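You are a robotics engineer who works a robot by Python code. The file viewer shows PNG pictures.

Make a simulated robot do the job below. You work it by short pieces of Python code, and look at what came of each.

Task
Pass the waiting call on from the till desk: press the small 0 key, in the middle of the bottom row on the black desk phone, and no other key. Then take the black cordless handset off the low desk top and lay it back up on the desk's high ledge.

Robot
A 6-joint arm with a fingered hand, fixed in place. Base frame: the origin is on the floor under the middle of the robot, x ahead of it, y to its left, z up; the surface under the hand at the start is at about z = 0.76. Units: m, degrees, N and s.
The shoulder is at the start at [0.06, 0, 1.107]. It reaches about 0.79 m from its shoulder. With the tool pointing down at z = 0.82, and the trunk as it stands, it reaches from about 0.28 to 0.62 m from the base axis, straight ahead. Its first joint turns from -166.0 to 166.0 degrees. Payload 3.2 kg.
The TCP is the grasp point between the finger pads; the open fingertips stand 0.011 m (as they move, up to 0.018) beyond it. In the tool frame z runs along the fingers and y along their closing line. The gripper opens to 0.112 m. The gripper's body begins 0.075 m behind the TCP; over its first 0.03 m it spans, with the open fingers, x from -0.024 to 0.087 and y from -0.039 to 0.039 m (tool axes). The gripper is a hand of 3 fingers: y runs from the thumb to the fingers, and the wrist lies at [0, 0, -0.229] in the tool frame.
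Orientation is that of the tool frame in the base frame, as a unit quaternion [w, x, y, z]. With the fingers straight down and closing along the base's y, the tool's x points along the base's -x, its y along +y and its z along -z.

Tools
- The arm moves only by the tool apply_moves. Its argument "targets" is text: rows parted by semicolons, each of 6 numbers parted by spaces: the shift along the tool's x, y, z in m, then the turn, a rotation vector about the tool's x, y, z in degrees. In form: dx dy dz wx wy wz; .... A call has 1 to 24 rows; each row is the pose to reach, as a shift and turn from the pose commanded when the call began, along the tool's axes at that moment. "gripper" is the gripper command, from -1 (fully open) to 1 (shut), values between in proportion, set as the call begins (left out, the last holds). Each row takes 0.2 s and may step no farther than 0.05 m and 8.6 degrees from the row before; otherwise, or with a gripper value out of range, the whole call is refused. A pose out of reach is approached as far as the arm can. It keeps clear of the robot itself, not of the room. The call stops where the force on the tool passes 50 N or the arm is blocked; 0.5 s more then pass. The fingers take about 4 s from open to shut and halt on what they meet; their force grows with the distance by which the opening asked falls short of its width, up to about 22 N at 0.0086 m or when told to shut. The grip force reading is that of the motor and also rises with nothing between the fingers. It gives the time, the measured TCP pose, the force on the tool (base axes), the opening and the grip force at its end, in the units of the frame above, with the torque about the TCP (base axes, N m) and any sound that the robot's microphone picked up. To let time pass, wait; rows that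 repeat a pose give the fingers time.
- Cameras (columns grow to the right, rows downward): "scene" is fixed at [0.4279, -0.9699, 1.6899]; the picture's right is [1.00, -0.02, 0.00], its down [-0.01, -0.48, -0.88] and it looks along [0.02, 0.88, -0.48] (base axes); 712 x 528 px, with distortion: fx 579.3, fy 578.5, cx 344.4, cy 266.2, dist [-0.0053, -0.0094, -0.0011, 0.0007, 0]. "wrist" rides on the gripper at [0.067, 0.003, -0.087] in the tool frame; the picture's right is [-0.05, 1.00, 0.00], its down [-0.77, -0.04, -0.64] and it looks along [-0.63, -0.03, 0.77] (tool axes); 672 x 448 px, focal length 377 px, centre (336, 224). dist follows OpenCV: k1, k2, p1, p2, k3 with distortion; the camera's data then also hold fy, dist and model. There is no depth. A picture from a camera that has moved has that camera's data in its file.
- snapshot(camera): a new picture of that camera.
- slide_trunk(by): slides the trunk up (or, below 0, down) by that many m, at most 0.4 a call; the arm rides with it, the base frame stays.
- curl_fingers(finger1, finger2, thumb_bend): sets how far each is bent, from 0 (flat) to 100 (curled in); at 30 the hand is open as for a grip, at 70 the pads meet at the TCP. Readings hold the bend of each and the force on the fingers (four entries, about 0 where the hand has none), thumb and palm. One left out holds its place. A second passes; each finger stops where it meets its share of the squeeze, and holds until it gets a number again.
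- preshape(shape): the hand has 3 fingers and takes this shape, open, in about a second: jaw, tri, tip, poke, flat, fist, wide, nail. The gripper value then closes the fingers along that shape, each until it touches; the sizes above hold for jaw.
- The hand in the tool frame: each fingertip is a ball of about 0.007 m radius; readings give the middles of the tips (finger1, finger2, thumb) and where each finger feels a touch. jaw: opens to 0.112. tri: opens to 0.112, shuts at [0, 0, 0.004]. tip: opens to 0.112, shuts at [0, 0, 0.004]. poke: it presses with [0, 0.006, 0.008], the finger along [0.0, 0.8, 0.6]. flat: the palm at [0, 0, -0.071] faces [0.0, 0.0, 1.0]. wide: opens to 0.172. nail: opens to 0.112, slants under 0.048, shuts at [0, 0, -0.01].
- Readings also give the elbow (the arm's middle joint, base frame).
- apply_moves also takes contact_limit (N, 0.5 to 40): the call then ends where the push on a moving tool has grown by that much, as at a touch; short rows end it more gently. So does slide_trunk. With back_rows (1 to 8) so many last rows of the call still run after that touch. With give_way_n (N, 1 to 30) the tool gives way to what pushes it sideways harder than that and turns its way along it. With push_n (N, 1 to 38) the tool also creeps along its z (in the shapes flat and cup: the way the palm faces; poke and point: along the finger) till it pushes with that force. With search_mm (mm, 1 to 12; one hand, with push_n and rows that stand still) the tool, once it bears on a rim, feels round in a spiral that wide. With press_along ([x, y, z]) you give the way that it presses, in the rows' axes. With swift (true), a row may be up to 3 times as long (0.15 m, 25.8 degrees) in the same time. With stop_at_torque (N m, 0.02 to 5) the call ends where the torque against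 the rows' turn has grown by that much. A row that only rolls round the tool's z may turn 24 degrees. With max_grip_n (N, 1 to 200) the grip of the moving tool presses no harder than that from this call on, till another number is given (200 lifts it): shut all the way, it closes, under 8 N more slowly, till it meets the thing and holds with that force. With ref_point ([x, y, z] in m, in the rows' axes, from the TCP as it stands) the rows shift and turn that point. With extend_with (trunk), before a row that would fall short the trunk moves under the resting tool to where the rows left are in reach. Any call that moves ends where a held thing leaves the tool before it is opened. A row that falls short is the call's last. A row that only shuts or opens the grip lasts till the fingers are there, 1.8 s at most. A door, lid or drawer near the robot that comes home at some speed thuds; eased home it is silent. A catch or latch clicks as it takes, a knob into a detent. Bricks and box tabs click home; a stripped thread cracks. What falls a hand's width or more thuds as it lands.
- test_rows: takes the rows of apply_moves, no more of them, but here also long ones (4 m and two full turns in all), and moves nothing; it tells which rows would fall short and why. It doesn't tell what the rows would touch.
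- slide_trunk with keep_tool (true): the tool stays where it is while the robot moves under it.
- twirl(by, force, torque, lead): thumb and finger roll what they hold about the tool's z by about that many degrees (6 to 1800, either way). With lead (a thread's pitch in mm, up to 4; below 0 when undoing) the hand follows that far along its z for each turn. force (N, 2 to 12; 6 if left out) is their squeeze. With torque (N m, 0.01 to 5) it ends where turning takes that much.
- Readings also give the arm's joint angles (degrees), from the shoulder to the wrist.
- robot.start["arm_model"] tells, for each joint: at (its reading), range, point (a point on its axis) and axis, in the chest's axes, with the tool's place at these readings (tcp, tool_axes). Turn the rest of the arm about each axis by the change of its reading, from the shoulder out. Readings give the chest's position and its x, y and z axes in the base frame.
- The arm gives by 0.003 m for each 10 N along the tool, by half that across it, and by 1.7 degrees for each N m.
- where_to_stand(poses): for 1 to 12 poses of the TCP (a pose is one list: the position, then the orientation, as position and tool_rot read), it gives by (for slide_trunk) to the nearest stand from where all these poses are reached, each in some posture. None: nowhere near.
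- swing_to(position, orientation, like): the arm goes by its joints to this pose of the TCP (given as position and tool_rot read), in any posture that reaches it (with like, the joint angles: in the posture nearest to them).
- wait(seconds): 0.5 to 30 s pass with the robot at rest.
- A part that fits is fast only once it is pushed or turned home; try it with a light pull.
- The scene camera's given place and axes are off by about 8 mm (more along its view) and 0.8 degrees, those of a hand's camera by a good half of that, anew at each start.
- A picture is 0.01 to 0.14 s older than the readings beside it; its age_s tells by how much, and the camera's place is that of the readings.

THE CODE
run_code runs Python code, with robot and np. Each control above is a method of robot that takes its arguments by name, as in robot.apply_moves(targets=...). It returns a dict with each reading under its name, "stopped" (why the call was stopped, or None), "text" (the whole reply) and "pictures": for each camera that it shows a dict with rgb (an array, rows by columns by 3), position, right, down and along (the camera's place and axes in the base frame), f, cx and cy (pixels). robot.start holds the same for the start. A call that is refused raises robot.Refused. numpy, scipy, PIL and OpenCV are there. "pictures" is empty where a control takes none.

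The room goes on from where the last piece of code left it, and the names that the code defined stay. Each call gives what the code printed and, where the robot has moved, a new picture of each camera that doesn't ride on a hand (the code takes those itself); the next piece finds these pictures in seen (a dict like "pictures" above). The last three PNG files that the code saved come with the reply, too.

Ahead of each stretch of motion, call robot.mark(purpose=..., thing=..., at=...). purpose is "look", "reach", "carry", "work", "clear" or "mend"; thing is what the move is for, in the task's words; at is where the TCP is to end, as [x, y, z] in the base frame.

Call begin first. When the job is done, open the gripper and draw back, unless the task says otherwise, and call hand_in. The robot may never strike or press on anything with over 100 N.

Request:
begin()

```text
The code runs in /workdir/runs/start0.
clock: 0.0
position: [0.251, -0.1204, 1.329]
tool_rot: [0.001, 0.0, 1.0, 0.0]
ft_force: [0.1, -0.5, 0.5]
moment: [0.0, -0.01, 0.01]
width: 0.112
grip_force: 0.0
shape: jaw
bend: [30.0, 30.0, 30.0]
finger forces: [0.0, 0.0, 0.0, 0.0, 0.0, 0.1]
fingertips: [[0.01, 0.0621, 0.0043], [-0.0097, 0.0615, 0.0048], [0.0001, -0.0635, 0.0041]]
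joint angles: [32.0, -4.2, 0.0, 66.1, -105.8, -163.9, 132.1]
elbow: [0.0702, -0.0037, 1.4047]
trunk travel left (down, up): [-0.59, 0.0]
chest position: [-0.0005, 0.0003, 1.1063]
chest axes: [[1.0, 0.0, 0.0001], [0.0, 1.0, -0.0001], [-0.0001, 0.0001, 1.0]]
at 0 s; pictures: scene
```

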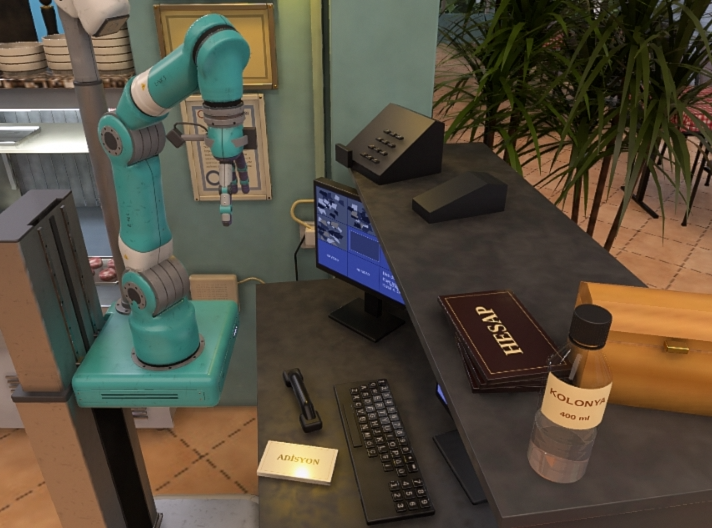

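```python
import numpy as np, cv2
from PIL import Image
print(robot.start.keys())
for k,v in robot.start.items():
    if k!='pictures': print(k, v)
s=robot.snapshot(camera='scene'); w=robot.snapshot(camera='wrist')
S0=s['pictures']['scene']; W0=w['pictures']['wrist']
print({k:v for k,v in S0.items() if k!='rgb'}); print({k:v for k,v in W0.items() if k!='rgb'})
Image.fromarray(S0['rgb']).resize((1424,1056),Image.LANCZOS).save('s0.png')
Image.fromarray(W0['rgb']).resize((1344,896),Image.LANCZOS).save('w0.png')
```

```text
dict_keys(['stopped', 'text', 'clock', 'position', 'tool_rot', 'ft_force', 'moment', 'width', 'grip_force', 'shape', 'bend', 'finger forces', 'fingertips', 'joint angles', 'elbow', 'trunk travel left (down, up)', 'chest position', 'chest axes', 'pictures', 'arm_model'])
stopped None
text clock: 0.0
position: [0.251, -0.1204, 1.329]
tool_rot: [0.001, 0.0, 1.0, 0.0]
ft_force: [0.1, -0.5, 0.5]
moment: [0.0, -0.01, 0.01]
width: 0.112
grip_force: 0.0
shape: jaw
bend: [30.0, 30.0, 30.0]
finger forces: [0.0, 0.0, 0.0, 0.0, 0.0, 0.1]
fingertips: [[0.01, 0.0621, 0.0043], [-0.0097, 0.0615, 0.0048], [0.0001, -0.0635, 0.0041]]
joint angles: [32.0, -4.2, 0.0, 66.1, -105.8, -163.9, 132.1]
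elbow: [0.0702, -0.0037, 1.4047]
trunk travel left (down, up): [-0.59, 0.0]
chest position: [-0.0005, 0.0003, 1.1063]
chest axes: [[1.0, 0.0, 0.0001], [0.0, 1.0, -0.0001], [-0.0001, 0.0001, 1.0]]
clock 0.0
position [0.251, -0.1204, 1.329]
tool_rot [0.001, 0.0, 1.0, 0.0]
ft_force [0.1, -0.5, 0.5]
moment [0.0, -0.01, 0.01]
width 0.112
grip_force 0.0
shape jaw
bend [30.0, 30.0, 30.0]
finger forces [0.0, 0.0, 0.0, 0.0, 0.0, 0.1]
fingertips [[0.01, 0.0621, 0.0043], [-0.0097, 0.0615, 0.0048], [0.0001, -0.0635, 0.0041]]
joint angles [32.0, -4.2, 0.0, 66.1, -105.8, -163.9, 132.1]
elbow [0.0702, -0.0037, 1.4047]
trunk travel left (down, up) [-0.59, 0.0]
chest position [-0.0005, 0.0003, 1.1063]
chest axes [[1.0, 0.0, 0.0001], [0.0, 1.0, -0.0001], [-0.0001, 0.0001, 1.0]]
arm_model {'at': [32.05, -4.24, 0.0, 66.12, -105.82, -163.87, 132.13], 'range': [[-164.0, 164.0], [-84.0, 118.0], [0.0, 0.0], [2.0, 147.0], [-164.0, 164.0], [-164.0, 164.0], [-172.0, 172.0]], 'point': [[0.0601, 0.0, -0.1522], [0.0601, -0.0001, 0.0001], [0.0545, 0.0034, 0.0885], [0.0702, -0.0064, 0.2975], [0.1192, -0.0371, 0.3668], [0.252, -0.1202, 0.4505], [0.252, -0.1202, 0.3805]], 'axis': [[-0.0001, 0.0001, -1.0], [0.5306, 0.8476, 0.0], [0.0, 0.0, 0.0], [0.5306, 0.8476, 0.0], [0.7476, -0.468, 0.4712], [0.5814, -0.6425, -0.4992], [0.001, -0.0007, -1.0]], 'slides': [False, False, False, False, False, False, False], 'tcp': [0.2522, -0.1203, 0.2218], 'tool_axes': [[-1.0, 0.0, -0.001], [0.0, 1.0, -0.0007], [0.001, -0.0007, -1.0]]}
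{'position': array([ 0.4279, -0.9699,  1.6899]), 'right': array([ 0.9998, -0.0195,  0.    ]), 'down': array([-0.0094, -0.4801, -0.8772]), 'along': array([ 0.0171,  0.877 , -0.4802]), 'f': 579.3, 'cx': 344.4, 'cy': 266.2, 'fy': 578.5, 'dist': array([-0.0053, -0.0094, -0.0011,  0.0007,  0.    ]), 'model': 'radial', 'age_s': 0.024}
{'position': array([ 0.1839, -0.1172,  1.4153]), 'right': array([4.740e-02, 9.989e-01, 8.000e-04]), 'down': array([ 0.7697, -0.037 ,  0.6373]), 'along': array([ 0.6366, -0.0295, -0.7706]), 'f': 377.0, 'cx': 336.0, 'cy': 224.0, 'age_s': 0.018}
at 0 s; pictures: s0.png, w0.png
```

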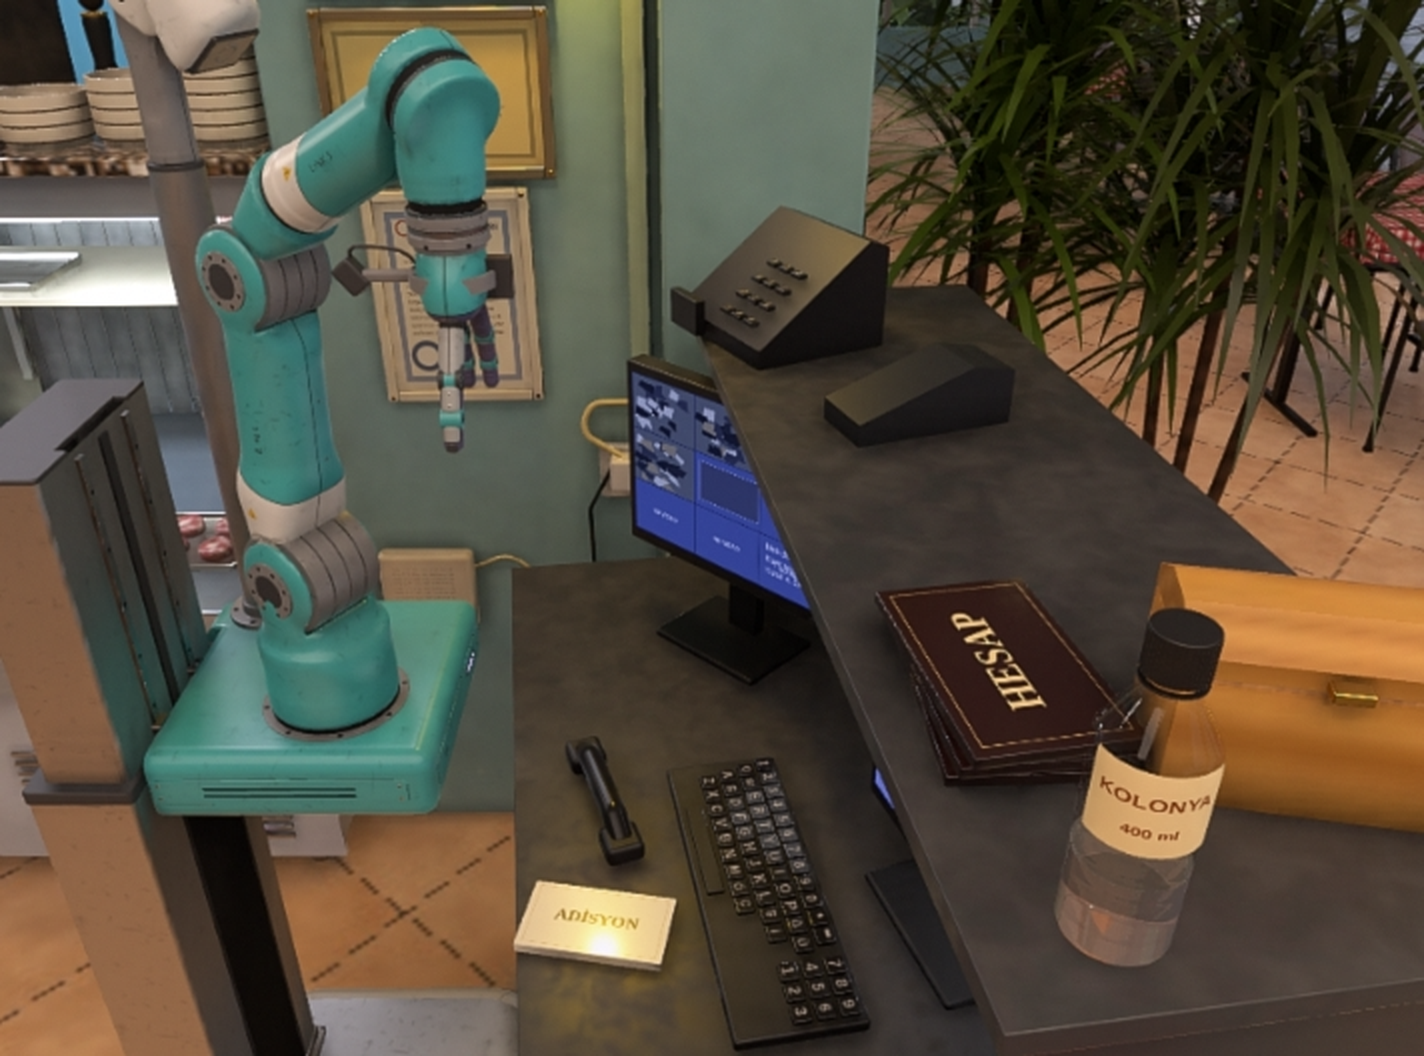

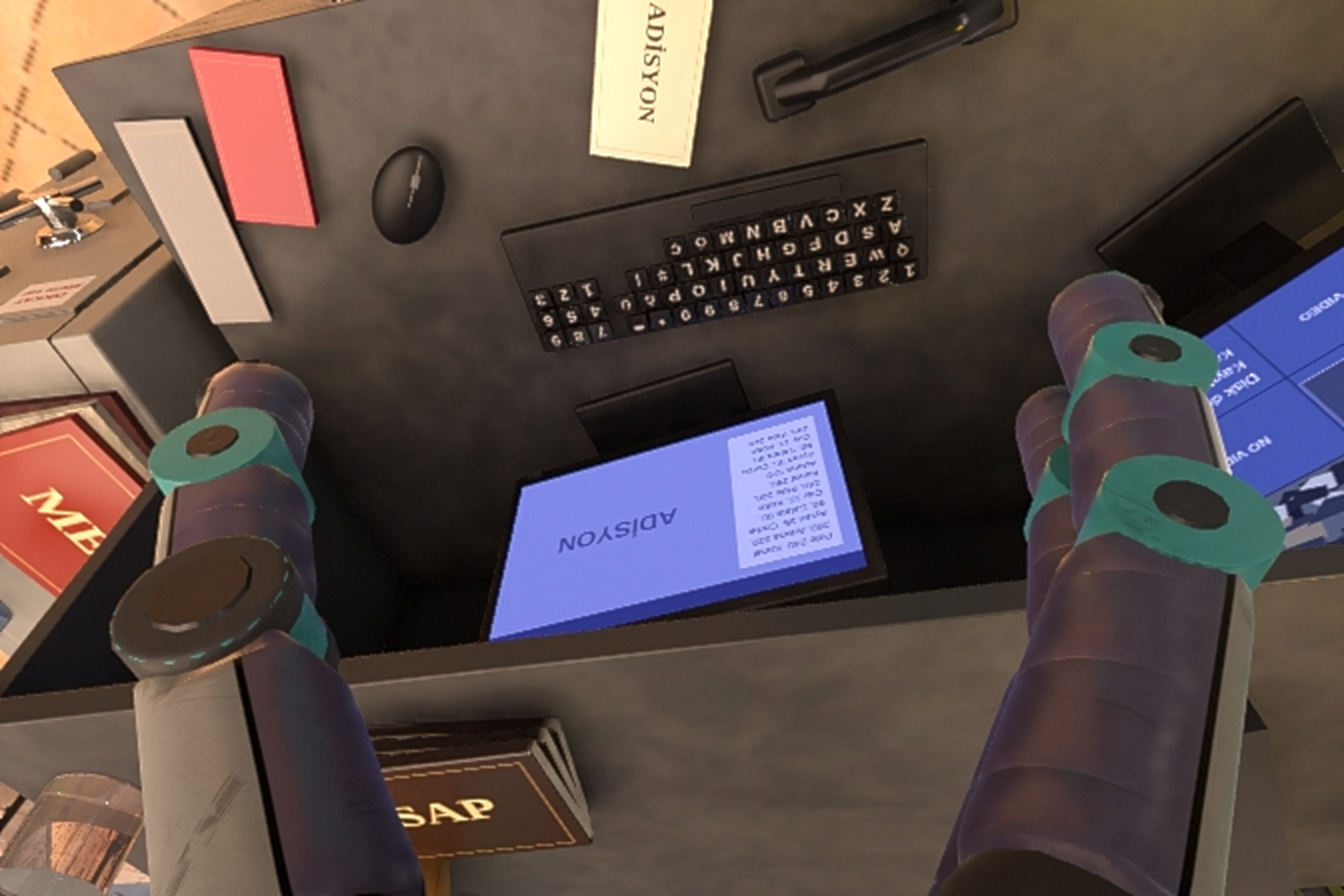

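```python
from scipy.spatial.transform import Rotation as Rot
def ray(C,u,v):
    if 'dist' in C:
        K=np.array([[C['f'],0,C['cx']],[0,C.get('fy',C['f']),C['cy']],[0,0,1]])
        x,y=cv2.undistortPoints(np.array([[[u,v]]],float),K,np.array(C['dist']))[0,0]
    else:
        x,y=(u-C['cx'])/C['f'],(v-C['cy'])/C['f']
    d=x*np.array(C['right'])+y*np.array(C['down'])+np.array(C['along'])
    return np.array(C['position']),d/np.linalg.norm(d)
def onz(C,u,v,z):
    o,d=ray(C,u,v); return o+d*(z-o[2])/d[2]
def proj(C,P):
    q=np.array(P)-C['position']; z=q@C['along']
    return np.array([C['cx']+C['f']*(q@C['right'])/z, C['cy']+C.get('fy',C['f'])*(q@C['down'])/z])
def tri(*obs):
    A=np.zeros((3,3));b=np.zeros(3);rs=[]
    for C,u,v in obs:
        o,d=ray(C,u,v);M=np.eye(3)-np.outer(d,d);A+=M;b+=M@o;rs.append((o,M))
    P=np.linalg.solve(A,b)
    return P,[float(np.linalg.norm(M@(P-o))) for o,M in rs]
def crop(C,x0,y0,x1,y1,s,name,gam=1.0):
    im=C['rgb'] if isinstance(C,dict) else C
    a=(255*(im[y0:y1,x0:x1]/255.)**gam).astype(np.uint8)
    Image.fromarray(a).resize(((x1-x0)*s,(y1-y0)*s),Image.BICUBIC).save(name)
def avg(cam,n=8):
    ps=[robot.snapshot(camera=cam)['pictures'][cam] for _ in range(n)]
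    C=dict(ps[0]);C['rgb']=np.mean([p['rgb'].astype(float) for p in ps],0);return C
np.set_printoptions(precision=4,suppress=True)
SA=avg('scene')
crop(SA,325,90,465,200,9,'a.png',0.6)
crop(SA,250,350,380,500,7,'b.png',0.6)
h=lambda a,b:((a+.5)/2-.5,(b+.5)/2-.5)
for n,a,b in [('pad corner far right',(677,897),(691,166)),('pad near right',(661,965),(590,154)),('kb far left',(668,771),(926,140)),('kb near left',(733,1043),(501,234)),('hesap far left',(877,592),(533,757)),('hesap far right',(1022,581),(591,839)),('mon base',(752,682),(1097,249)),('mon base2',(657,632),(1298,97))]:
    print(n,*tri((S0,*h(*a)),(W0,*h(*b))))
```

```text
pad corner far right [ 0.4186 -0.1068  0.7804] [0.014953876899109271, 0.01495387689910915]
pad near right [ 0.4035 -0.191   0.7792] [0.013242653328782685, 0.01324265332878265]
kb far left [0.4088 0.0886 0.7799] [0.017037319974396246, 0.017037319974396163]
kb near left [ 0.4695 -0.279   0.7775] [0.012699095585842984, 0.01269909558584299]
hesap far left [ 0.5835 -0.2095  1.2097] [0.010037616983752017, 0.0100376169837519]
hesap far right [ 0.7025 -0.1912  1.2051] [0.011501829347187662, 0.011501829347187362]
mon base [0.5201 0.2691 0.7704] [0.020008578035731975, 0.02000857803573217]
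mon base2 [0.3932 0.3878 0.774 ] [0.01982206966382485, 0.019822069663824955]
at 0 s; pictures: a.png, b.png
```

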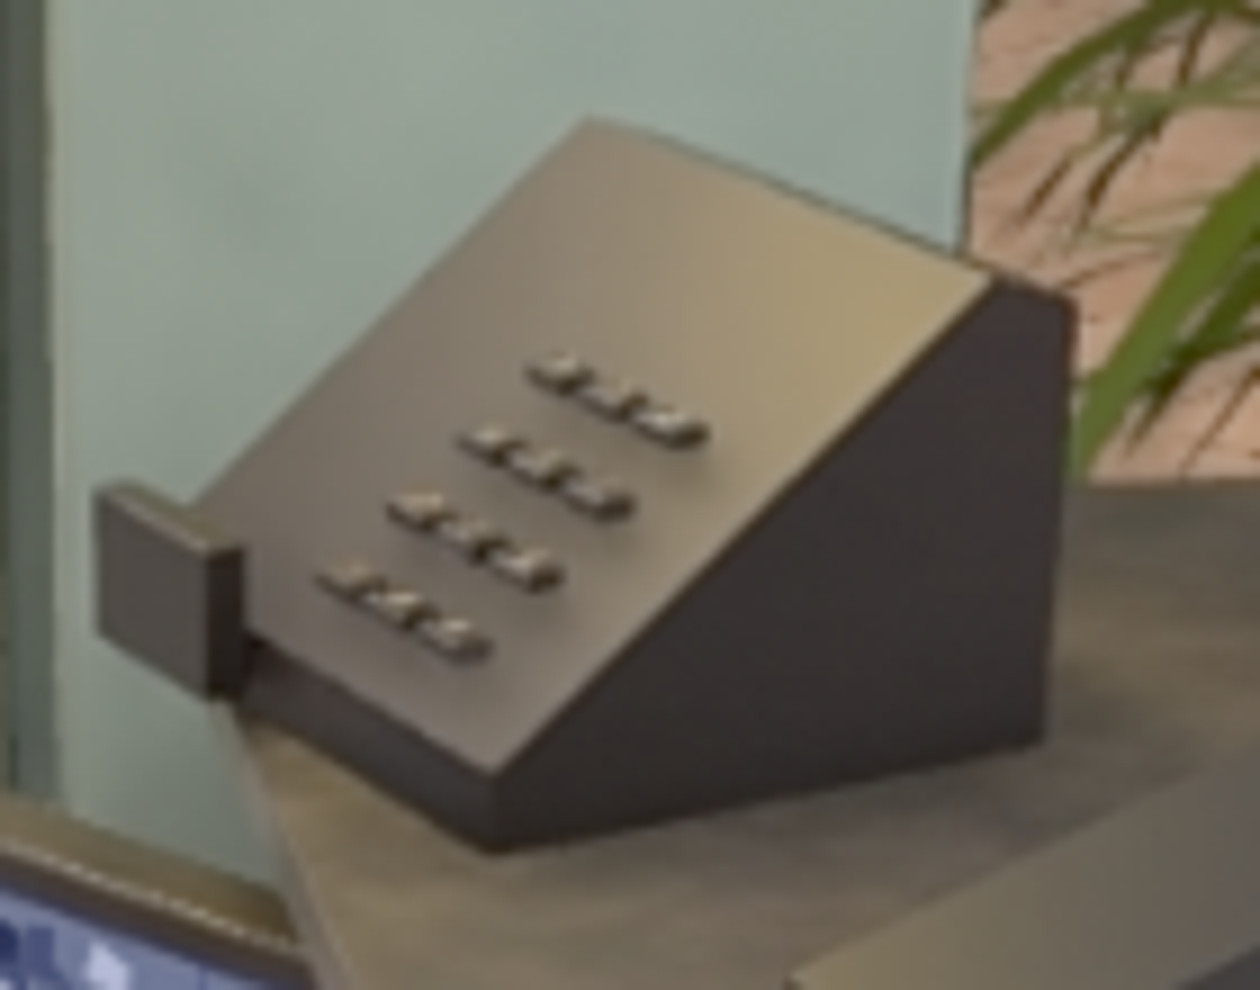

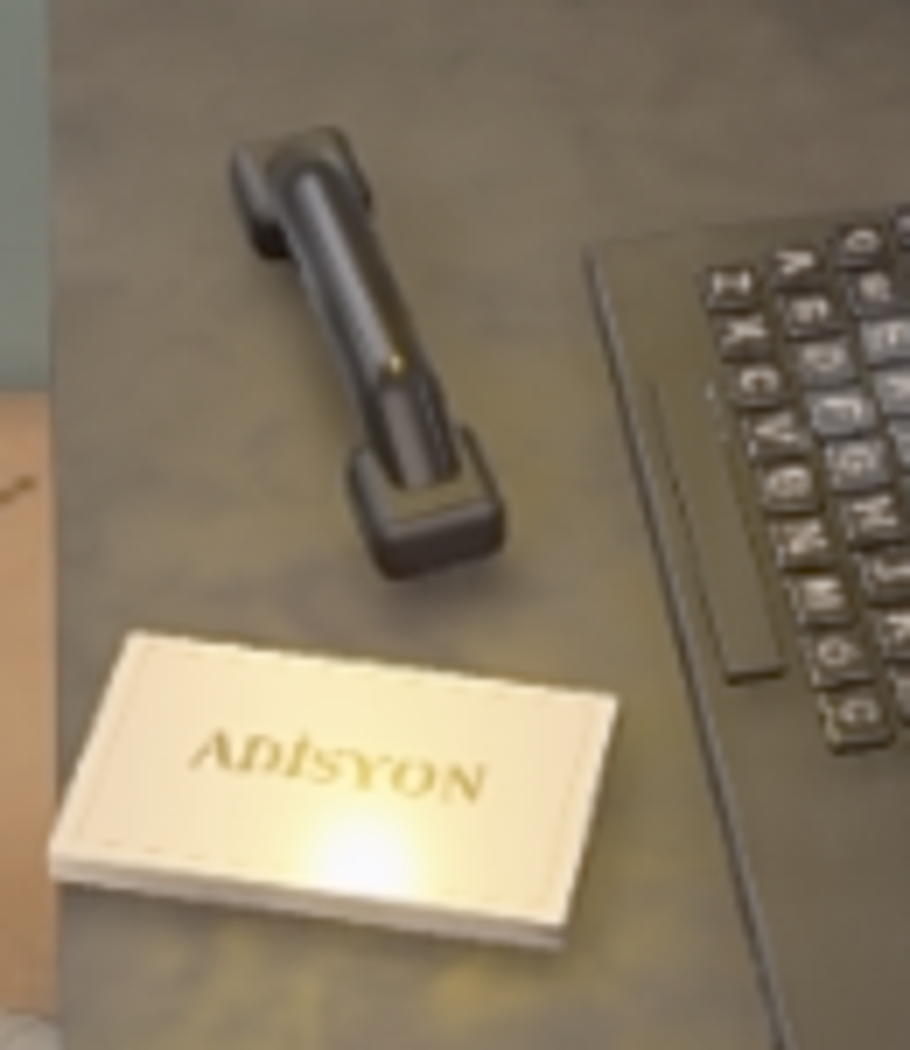

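```python
def cp(x0,y0,s): return lambda a,b:(x0+(a+.5)/s-.5,y0+(b+.5)/s-.5)
c=cp(325,90,9)
for z in (1.15,1.17):
    print(z,'phone base',[onz(S0,*c(*p),z) for p in [(495,853),(1043,740),(225,700)]])
    print('ledge',[onz(S0,*h(*p),z) for p in [(705,345),(1003,1033),(968,286),(1290,570)]])
    print('wedge',[onz(S0,*h(*p),z) for p in [(826,421),(860,447),(1009,421)]])
def pose(r):
    q=r['tool_rot'];return np.array(r['position']),Rot.from_quat([q[1],q[2],q[3],q[0]]).as_matrix()
p0,R0=pose(robot.start)
for t in robot.start['fingertips']:
    P=p0+R0@t;print(P,proj(S0,P),proj(W0,P))
crop(SA,160,90,280,240,7,'a.png',0.8)
WA0=avg('wrist')
crop(WA0,336,0,560,150,6,'b.png',0.6)
```

```text
1.15 phone base [array([0.5478, 0.4609, 1.15  ]), array([0.7231, 0.5549, 1.15  ]), array([0.473 , 0.5972, 1.15  ])]
ledge [array([0.4793, 0.5559, 1.15  ]), array([ 0.6062, -0.5536,  1.15  ]), array([0.9058, 0.8253, 1.15  ]), array([ 0.9966, -0.0662,  1.15  ])]
wedge [array([0.6135, 0.2878, 1.15  ]), array([0.6426, 0.2133, 1.15  ]), array([0.829 , 0.2834, 1.15  ])]
1.17 phone base [array([0.5433, 0.4079, 1.17  ]), array([0.7121, 0.4984, 1.17  ]), array([0.4713, 0.5391, 1.17  ])]
ledge [array([0.4774, 0.4994, 1.17  ]), array([ 0.5996, -0.5691,  1.17  ]), array([0.8881, 0.7588, 1.17  ]), array([ 0.9755, -0.0997,  1.17  ])]
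wedge [array([0.6066, 0.2412, 1.17  ]), array([0.6346, 0.1695, 1.17  ]), array([0.8142, 0.237 , 1.17  ])]
[ 0.241  -0.0583  1.3247] [222.3997 197.4155] [557.8685 166.3402]
[ 0.2607 -0.0589  1.3242] [234.1537 197.7195] [534.5282 220.523 ]
[ 0.2509 -0.1839  1.3249] [215.1128 228.9233] [126.4575 212.2305]
at 0 s; pictures: a.png, b.png
```

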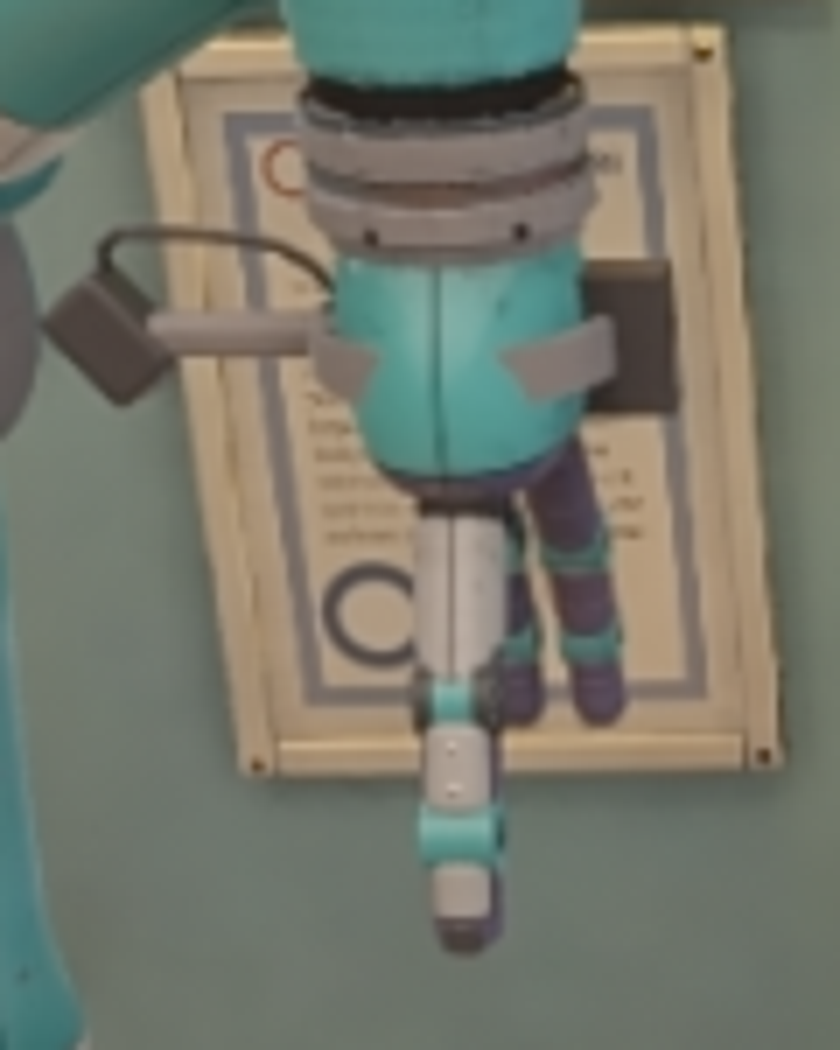

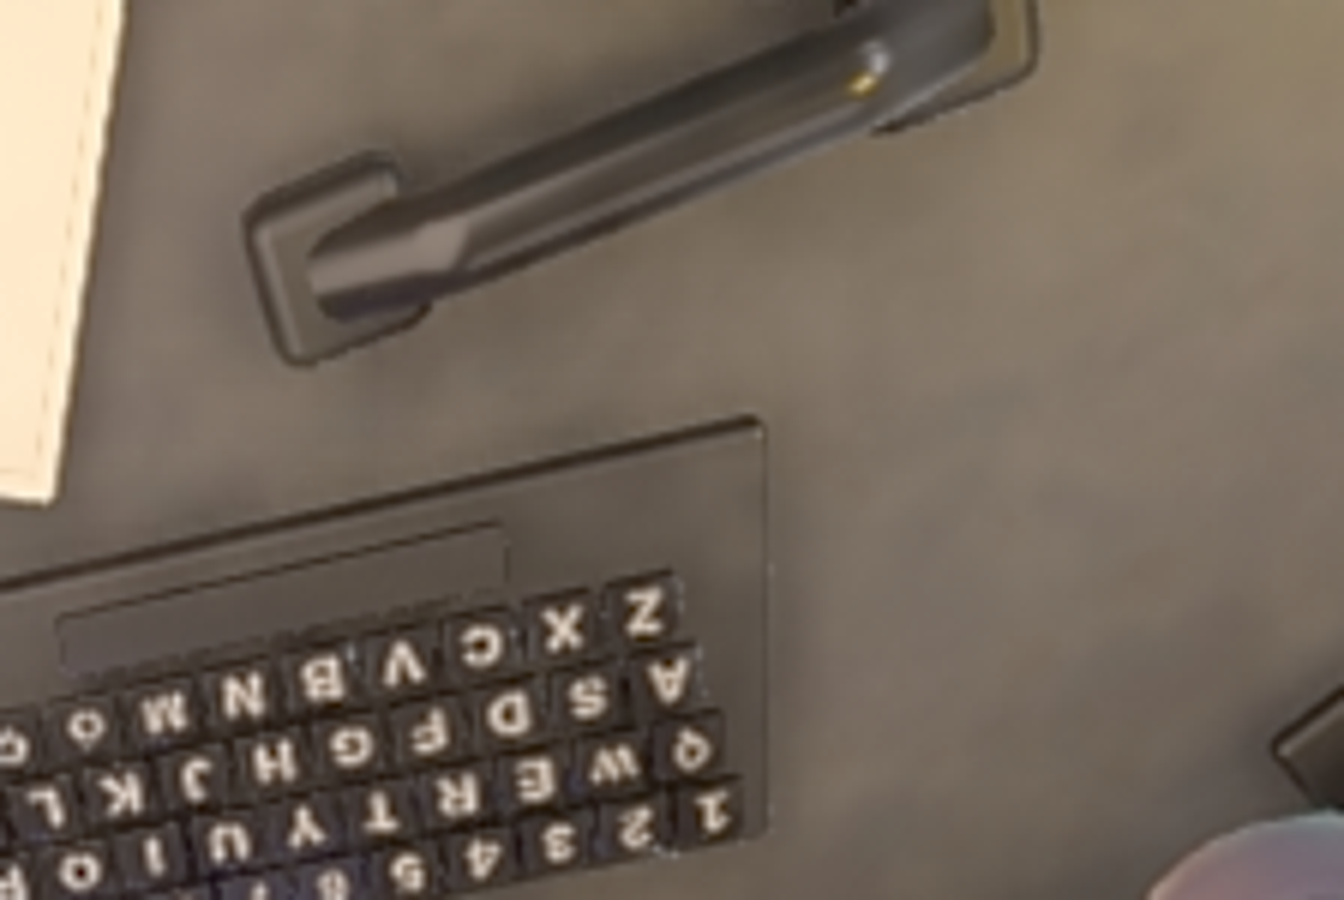

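```python
robot.mark(purpose='reach',thing='0 key of the black desk phone',at=[0.53,0.47,1.21])
r=robot.preshape(shape='poke');print(r['text'])
r1=r
SA1=avg('scene');WA1=avg('wrist')
crop(SA1,160,90,280,240,7,'a.png',0.8)
crop(WA1,0,0,672,448,2,'b.png',0.8)
```

```text
clock: 1.6
position: [0.251, -0.1204, 1.329]
tool_rot: [0.001, 0.0, 1.0, 0.0]
ft_force: [-0.3, 0.0, 0.3]
moment: [-0.03, 0.01, 0.0]
width: 0.0
grip_force: 0.1
shape: poke
bend: [74.0, 74.0, 100.0]
finger forces: [0.0, 0.0, 0.0, 0.0, 0.0, 0.0]
fingertips: [[0.0101, 0.0125, -0.0161], [-0.0106, 0.0128, -0.0154], [0.0002, 0.0223, -0.0126]]
joint angles: [32.0, -4.2, 0.0, 66.1, -105.8, -163.9, 132.1]
elbow: [0.0702, -0.0037, 1.4047]
trunk travel left (down, up): [-0.59, 0.0]
chest position: [-0.0005, 0.0003, 1.1063]
chest axes: [[1.0, 0.0, 0.0001], [0.0, 1.0, -0.0001], [-0.0001, 0.0001, 1.0]]
at 2 s; pictures: scene, a.png, b.png
```

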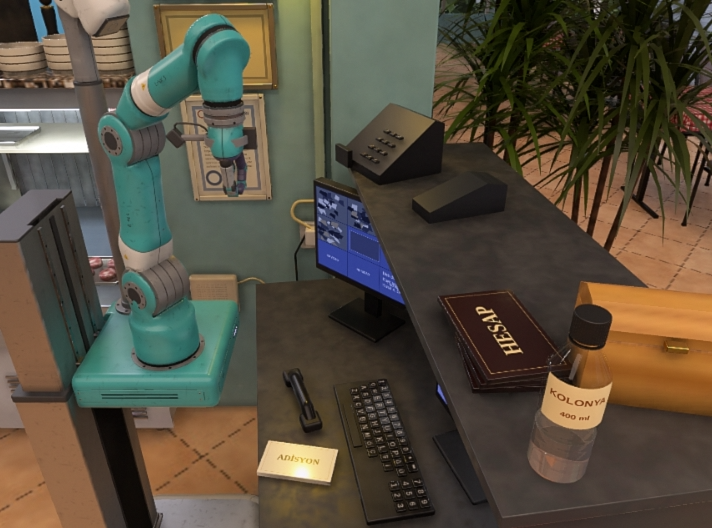

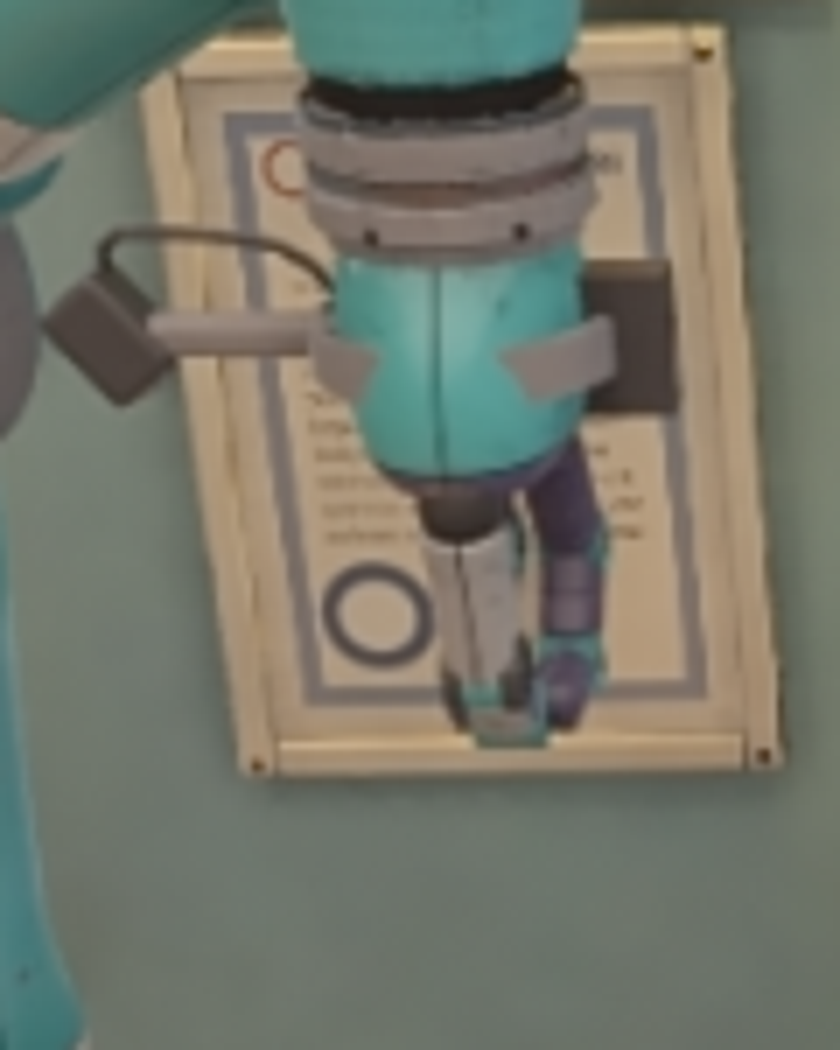

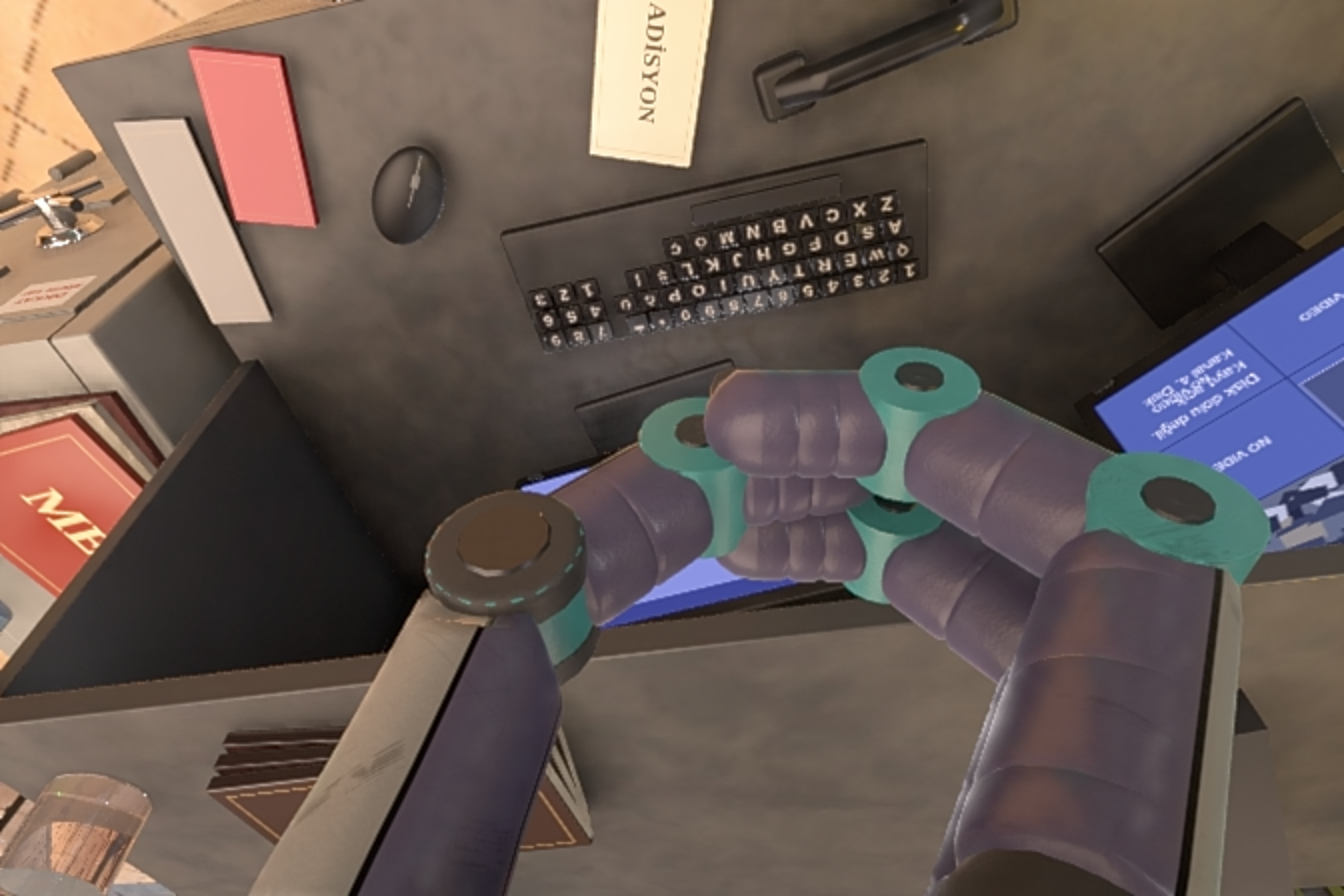

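```python
r=robot.snapshot(camera='wrist');print(r['text']);print(r.keys())
crop(r['pictures']['wrist'],0,0,672,448,2,'b.png',0.8)
for t in r1['fingertips']+[[0,0.006,0.008],[0,0,0.004]]:
    P=p0+R0@t;print(P,proj(S0,P),2*proj(W0,P))
```

```text
taken
dict_keys(['stopped', 'text', 'taken', 'pictures'])
[ 0.2409 -0.1079  1.3451] [215.8407 197.1524] [771.8649 437.5622]
[ 0.2616 -0.1076  1.3444] [229.0101 197.373 ] [768.0062 551.5726]
[ 0.2508 -0.0981  1.3416] [223.3438 196.8411] [841.3395 476.9806]
[ 0.251  -0.1144  1.321 ] [223.118  212.7155] [710.5973 392.1466]
[ 0.251  -0.1204  1.325 ] [222.237  211.9005] [671.411  409.2486]
at 2 s; pictures: b.png
```

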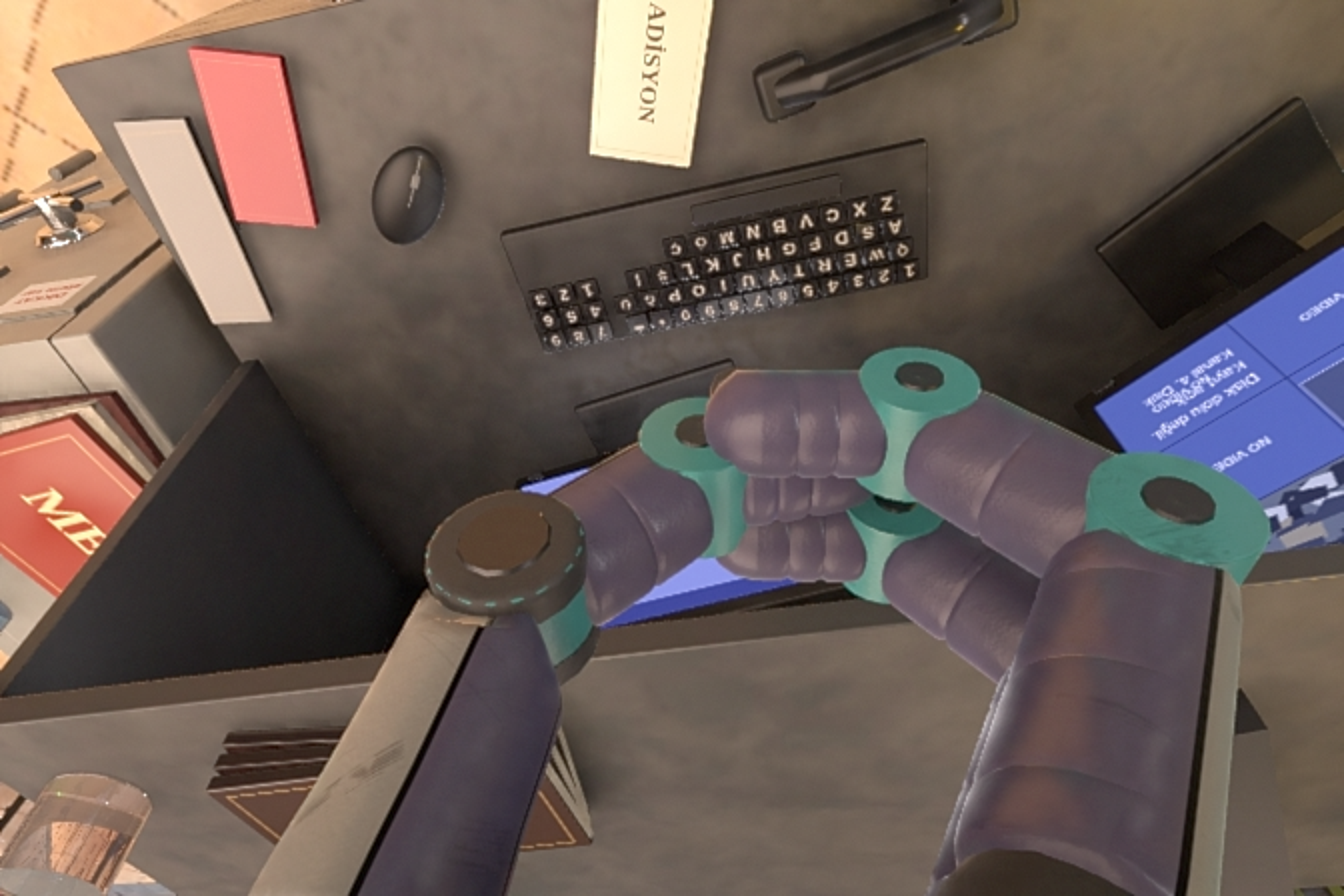

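```python
from scipy.optimize import least_squares
AM=robot.start['arm_model']
def fk(q,chest=np.array([-0.0005,0.0003,1.1063]),full=False):
    R=np.eye(3);t=np.zeros(3);pts=[]
    for i in range(7):
        a=np.array(AM['axis'][i]);p=np.array(AM['point'][i]);pts.append(chest+R@p+t)
        if np.linalg.norm(a)<.5: continue
        Ri=Rot.from_rotvec(a/np.linalg.norm(a)*np.radians(q[i]-AM['at'][i])).as_matrix()
        t=t+R@(p-Ri@p);R=R@Ri
    P=chest+R@np.array(AM['tcp'])+t;Rt=R@np.array(AM['tool_axes']).T
    return (P,Rt,pts) if full else (P,Rt)
idx=[0,1,3,4,5,6];lo=np.array(AM['range'])[idx,0];hi=np.array(AM['range'])[idx,1]
def ik(P,R,q0,chest=np.array([-0.0005,0.0003,1.1063])):
    def f(x):
        q=np.zeros(7);q[idx]=x;p,r=fk(q,chest)
        return np.r_[(p-P)*1000,np.degrees(Rot.from_matrix(r@R.T).as_rotvec())*3]
    s=least_squares(f,np.clip(np.array(q0)[idx],lo+.01,hi-.01),bounds=(lo,hi));q=np.zeros(7);q[idx]=s.x
    return q,np.linalg.norm(s.fun)
def toolR(az,pitch,roll=0):
    # z at azimuth az, pitched down; x to the left at roll 0
    a,p=np.radians([az,pitch]);z=np.array([np.cos(a)*np.cos(p),np.sin(a)*np.cos(p),-np.sin(p)]);x=np.array([-np.sin(a),np.cos(a),0])
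    return np.c_[x,np.cross(z,x),z]@Rot.from_euler('z',roll,degrees=True).as_matrix()
def adj(C,x):
    D=dict(C);M=np.c_[C['right'],C['down'],C['along']]
    D['position']=np.array(C['position'])+M@x[:3];M2=M@Rot.from_rotvec(x[3:6]).as_matrix()
    D['right'],D['down'],D['along']=M2.T;return D
def projd(C,P):
    q=np.array(P)-C['position'];z=q@C['along'];x=(q@C['right'])/z;y=(q@C['down'])/z
    if 'dist' in C:
        k1,k2,p1,p2,k3=C['dist'];r2=x*x+y*y;g=1+k1*r2+k2*r2*r2
        x,y=x*g+2*p1*x*y+p2*(r2+2*x*x),y*g+p1*(r2+2*y*y)+2*p2*x*y
    return np.array([C['cx']+C['f']*x,C['cy']+C.get('fy',C['f'])*y])
cs=cp(250,350,7);cw=cp(336,0,6);cf=cp(160,90,7)
pairs=[(cs(617,697),h(691,166)),(cs(565,926),h(590,154)),(cs(590,246),cw(763,424)),(cs(732,286),cw(645,613)),(cs(757,385),cw(483,646)),(cs(814,594),cw(166,712)),(h(877,592),h(533,757)),(h(1022,581),h(591,839)),(h(752,680),h(1097,249)),(h(657,632),h(1298,97))]
known_s=[(p0+R0@t,u) for t,u in zip(robot.start['fingertips'],[cf(517,700),cf(598,700),cf(465,925)])]
X0=np.array([tri((S0,*a),(W0,*b))[0] for a,b in pairs])
def f(x):
    Cs=adj(S0,x[:6]);Cw=adj(W0,x[6:12]);X=x[12:].reshape(-1,3)
    e=[x[:3]/.007,x[3:6]/np.radians(.7),x[6:9]/.004,x[9:12]/np.radians(.4)]
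    for P,(a,b) in zip(X,pairs): e+=[(projd(Cs,P)-a)/.7,(projd(Cw,P)-b)/.7]
    for P,u in known_s: e.append((projd(Cs,P)-u)/1.)
    e.append((X[[0,1,2,8,9],2]-0.772)/.01)
    return np.concatenate(e)
sol=least_squares(f,np.r_[np.zeros(12),X0.ravel()]);x=sol.x
print(sol.cost,x[:3],np.degrees(x[3:6]),x[6:9],np.degrees(x[9:12]));print(x[12:].reshape(-1,3))
Sc=adj(S0,x[:6]);Wc=adj(W0,x[6:12])
# ledge front top edge: intersect the two viewing planes
def plane(C,a,b):
    o,d1=ray(C,*a);_,d2=ray(C,*b);n=np.cross(d1,d2);return o,n/np.linalg.norm(n)
o,n=plane(Wc,h(0,724),h(1340,572))
for p in [(705,345),(850,690),(1003,1033)]:
    oo,d=ray(Sc,*h(*p));print('edge',oo+d*((o-oo)@n)/(d@n))
for z in (1.15,1.16,1.17):
    print(z,'phone base',[onz(Sc,*c(*p),z) for p in [(495,853),(1043,740),(225,700)]])
```

```text
6.551453063392509 [-0.0014  0.0007  0.0036] [-0.728  -1.0067  0.0806] [-0.0007  0.0001 -0.004 ] [-0.1858 -0.022   0.2369]
[[ 0.408  -0.1115  0.7707]
 [ 0.3935 -0.1959  0.7719]
 [ 0.3972  0.0849  0.7727]
 [ 0.4457  0.0566  0.7806]
 [ 0.4531  0.0106  0.78  ]
 [ 0.4678 -0.0821  0.7821]
 [ 0.5702 -0.2134  1.2091]
 [ 0.6862 -0.1955  1.2047]
 [ 0.5037  0.2583  0.7718]
 [ 0.3789  0.3815  0.7682]]
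edge [0.448  0.4228 1.1759]
edge [ 0.5404 -0.2969  1.1781]
edge [ 0.583  -0.5805  1.1745]
1.15 phone base [array([0.5163, 0.404 , 1.15  ]), array([0.6822, 0.4893, 1.15  ]), array([0.4424, 0.5315, 1.15  ])]
1.16 phone base [array([0.5147, 0.3785, 1.16  ]), array([0.6775, 0.4622, 1.16  ]), array([0.4421, 0.5036, 1.16  ])]
1.17 phone base [array([0.513, 0.353, 1.17 ]), array([0.6727, 0.4351, 1.17  ]), array([0.4418, 0.4757, 1.17  ])]
at 2 s; pictures: none, as the robot has not moved
```

```python
zl=1.175
A=onz(Sc,*c(495,853),zl);B=onz(Sc,*c(1043,740),zl);Cc=onz(Sc,*c(225,700),zl)
def onplane(C,u,v,P,n):
    o,d=ray(C,u,v);return o+d*((P-o)@n)/(d@n)
e=(B-A)/np.linalg.norm(B-A);l=np.cross([0,0,1],e);print(A,B,Cc,np.degrees(np.arctan2(e[1],e[0])),np.degrees(np.arctan2(*(Cc-A)[1::-1])))
A1=onplane(Sc,*c(495,772),A,l);B1=onplane(Sc,*c(997,277),A,l);print(A1,B1)
up=(B1-A1)/np.linalg.norm(B1-A1);n=np.cross(up,l);print('slope',np.degrees(np.arcsin(up[2])),n)
for p in [(345,578),(402,604),(460,632),(473,540)]: print(onplane(Sc,*c(*p),A1+n*.004,n))
K0=onplane(Sc,*c(402,604),A1+n*.004,n)
q0=np.array(robot.start['joint angles'])
for az in (28,38):
  for pitch in (30,40,50):
    for roll in (0,90):
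        R=toolR(az,pitch,roll);tip=np.array([0,-0.035,0.018])
        print(az,pitch,roll,*ik(K0-R@tip,R,q0),*ik(K0-R@tip-0.12*R[:,2],R,q0))
print('handset',[onz(Sc,*cs(*p),0.79) for p in [(297,170),(428,480)]],[onz(Wc,*cw(*p),0.79) for p in [(335,258),(940,20)]])
```

```text
[0.5122 0.3402 1.175 ] [0.6703 0.4215 1.175 ] [0.4417 0.4618 1.175 ] 27.201913637980475 120.09774650222946
[0.5117 0.34   1.1979] [0.6467 0.4094 1.3091]
slope 36.23106823129527 [-0.5257 -0.2702  0.8066]
[0.4754 0.4481 1.2154]
[0.4903 0.4221 1.2165]
[0.505  0.396  1.2172]
[0.5101 0.4299 1.232 ]
28 30 0 [ -42.1053   19.587     0.       84.5449 -161.022   -11.9457  172.    ] 51.58514353616213 [ -43.6227   -0.6468    0.       99.2598 -158.2924  -17.4044  172.    ] 62.583012452432676
28 30 90 [-48.369   18.9221   0.      86.1905 -55.0912  27.69   138.9807] 1.862630780357813e-13 [-55.4441  -0.6769   0.      98.6608 -55.9203  39.2875 134.9244] 4.151974731080922e-13
28 40 0 [ -40.2815   22.4868    0.       76.7028 -154.7965  -25.3842  172.    ] 62.560649045309525 [ -40.7218    4.5255    0.       86.99   -151.4025  -32.7194  172.    ] 75.03118123449
28 40 90 [-47.1808  23.5077   0.      71.5044 -35.3905  45.3762 109.5213] 1.497136539186015e-11 [-52.4855   6.9604   0.      78.0882 -40.1215  58.7611 106.7475] 5.142278438716657e-13
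28 50 0 [ -38.5796   25.5715    0.       69.995  -149.7157  -36.3059  172.    ] 77.28058191587878 [ -38.2908   10.2551    0.       75.8937 -146.1161  -44.4456  172.    ] 92.48705297169974
28 50 90 [-45.8839  32.2055   0.      50.4866 -32.5017  69.7825  91.5039] 6.160608536567013e-12 [-49.5715  21.0165   0.      47.5407 -40.0267  88.0011  85.0792] 3.4573148520740944e-13
38 30 0 [-47.5041  22.6509   0.      73.918  -27.125   29.0427  15.406 ] 4.33253186511614e-13 [ -42.0893   -0.2261    0.       95.4834 -158.3054  -25.0403  172.    ] 32.137019765745265
38 30 90 [-42.8094  18.492    0.      86.822  -20.4393  17.7305 103.38  ] 5.1809775593339074e-12 [-44.5738  -2.6805   0.     100.8473 -21.5803  26.2581 100.4562] 3.076931543390883e-13
38 40 0 [ -40.454    24.5171    0.       70.5271 -154.503   -33.9401  172.    ] 39.82741891206107 [ -39.3349    6.1838    0.       81.2538 -150.6143  -41.9452  172.    ] 47.94692462063213
38 40 90 [-42.5229  23.3295   0.      71.7769 -16.5819  40.7944  87.3228] 4.2985921663170925e-13 [-43.8236   5.5264   0.      79.8816 -20.1487  52.3517  84.432 ] 2.788319681229301e-13
38 50 0 [ -38.9155   28.2567    0.       62.7534 -149.5733  -45.3217  172.    ] 57.345313811430636 [ -37.3812   12.7382    0.       68.9854 -145.3605  -53.9702  172.    ] 69.3799402821572
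38 50 90 [-42.2118  32.4255   0.      50.1012 -21.7291  67.595   76.4427] 2.426390772914873e-13 [-43.103   19.9611   0.      49.2077 -27.7971  84.1983  70.7271] 1.6621839755731576e-12
handset [array([0.2984, 0.1056, 0.79  ]), array([ 0.3495, -0.0416,  0.79  ])] [array([ 0.3433, -0.038 ,  0.79  ]), array([0.297 , 0.1067, 0.79  ])]
at 2 s; pictures: none, as the robot has not moved
```

```python
def allik(P,R,chest=np.array([-0.0005,0.0003,1.1063])):
    out=[];rng=np.random.default_rng(0)
    for i in range(25):
        s=np.array([rng.uniform(-40,40),20,0,80,rng.uniform(-160,160),rng.uniform(-160,160),rng.uniform(-170,170)])
        q,e=ik(P,R,s,chest)
        if e<1 and not any(np.abs(q-o).max()<2 for o in out): out.append(q)
    return out
np.set_printoptions(precision=4,suppress=True,linewidth=150)
Rk=toolR(30,45,90);tip=np.array([0,-0.02,0.015])
Plook=K0-Rk@tip-0.13*Rk[:,2]
for nme,P,R in [('look',Plook,Rk),('press',K0-Rk@tip,Rk),('grasp',np.array([.322,.033,.79]),toolR(108,55,90)),('pregrasp',np.array([.34,-.02,.92]),toolR(108,55,90)),('grasp2',np.array([.322,.033,.79]),toolR(-72,55,90)),('mid',np.array([.36,.0,1.27]),toolR(70,55,90)),('place',np.array([.64,-.02,1.205]),toolR(8,55,90)),('place',np.array([.63,.0,1.205]),toolR(30,55,90)),('preplace',np.array([.63,.0,1.24]),toolR(8,55,90))]:
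    print(nme,P);[print('   ',q.round(0)) for q in allik(P,R)]
for qe in allik(Plook,Rk):
    print(qe)
    for t in np.linspace(0,1,7):
        P,R=fk(q0+(qe-q0)*t);print('  ',P,R[:,2])
print('platform',[onz(Sc,*h(*p),0.954) for p in [(470,606),(437,765),(150,755)]])
```

```text
look [0.4115 0.3536 1.319 ]
    [-52.  13.   0.  64. -38.  73.  94.]
press [0.4912 0.3995 1.2271]
    [-48.  29.   0.  60. -32.  57.  99.]
grasp [0.322 0.033 0.79 ]
    [ 17.  58.   0. 119.  40.  43. -97.]
    [  17.   58.    0.  119. -117.  -43.  106.]
pregrasp [ 0.34 -0.02  0.92]
    [ 24.  36.   0. 116.  13.  66. -84.]
    [  24.   36.    0.  116. -131.  -66.  132.]
grasp2 [0.322 0.033 0.79 ]
    [-35.  57.   0. 129. 109. -39. 110.]
    [-35.  57.   0. 129. -91.  39. -90.]
mid [0.36 0.   1.27]
    [  26.   -2.    0.   87. -104. -120. -141.]
    [ 26.  -2.   0.  87.  -6. 120. -43.]
place [ 0.64  -0.02   1.205]
    [   5.   35.    0.   49. -151.  -73.  -84.]
    [  5.  35.   0.  49. -12.  73.  55.]
place [0.63  0.    1.205]
    [   8.   38.    0.   43. -134.  -85. -106.]
    [ 8. 38.  0. 43. -3. 85. 25.]
preplace [0.63 0.   1.24]
    [   2.   35.    0.   41. -150.  -83.  -77.]
    [  2.  35.   0.  41. -17.  83.  56.]
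[-52.1558  12.873    0.      63.7189 -37.8409  72.7082  94.3993]
   [ 0.2519 -0.1199  1.328 ] [ 0.0005 -0.0006 -1.    ]
   [0.3765 0.0559 1.3784] [ 0.3552  0.5774 -0.7351]
   [0.4337 0.1816 1.5027] [ 0.4651  0.8738 -0.1423]
   [0.4761 0.2202 1.6007] [0.5792 0.7411 0.3394]
   [0.5276 0.2301 1.5908] [0.8168 0.4555 0.354 ]
   [0.5307 0.2789 1.4704] [ 0.9352  0.3363 -0.1109]
   [0.4115 0.3536 1.319 ] [ 0.6124  0.3536 -0.7071]
platform [array([0.1696, 0.1658, 0.954 ]), array([ 0.1826, -0.1129,  0.954 ]), array([-0.0998, -0.0946,  0.954 ])]
at 2 s; pictures: none, as the robot has not moved
```

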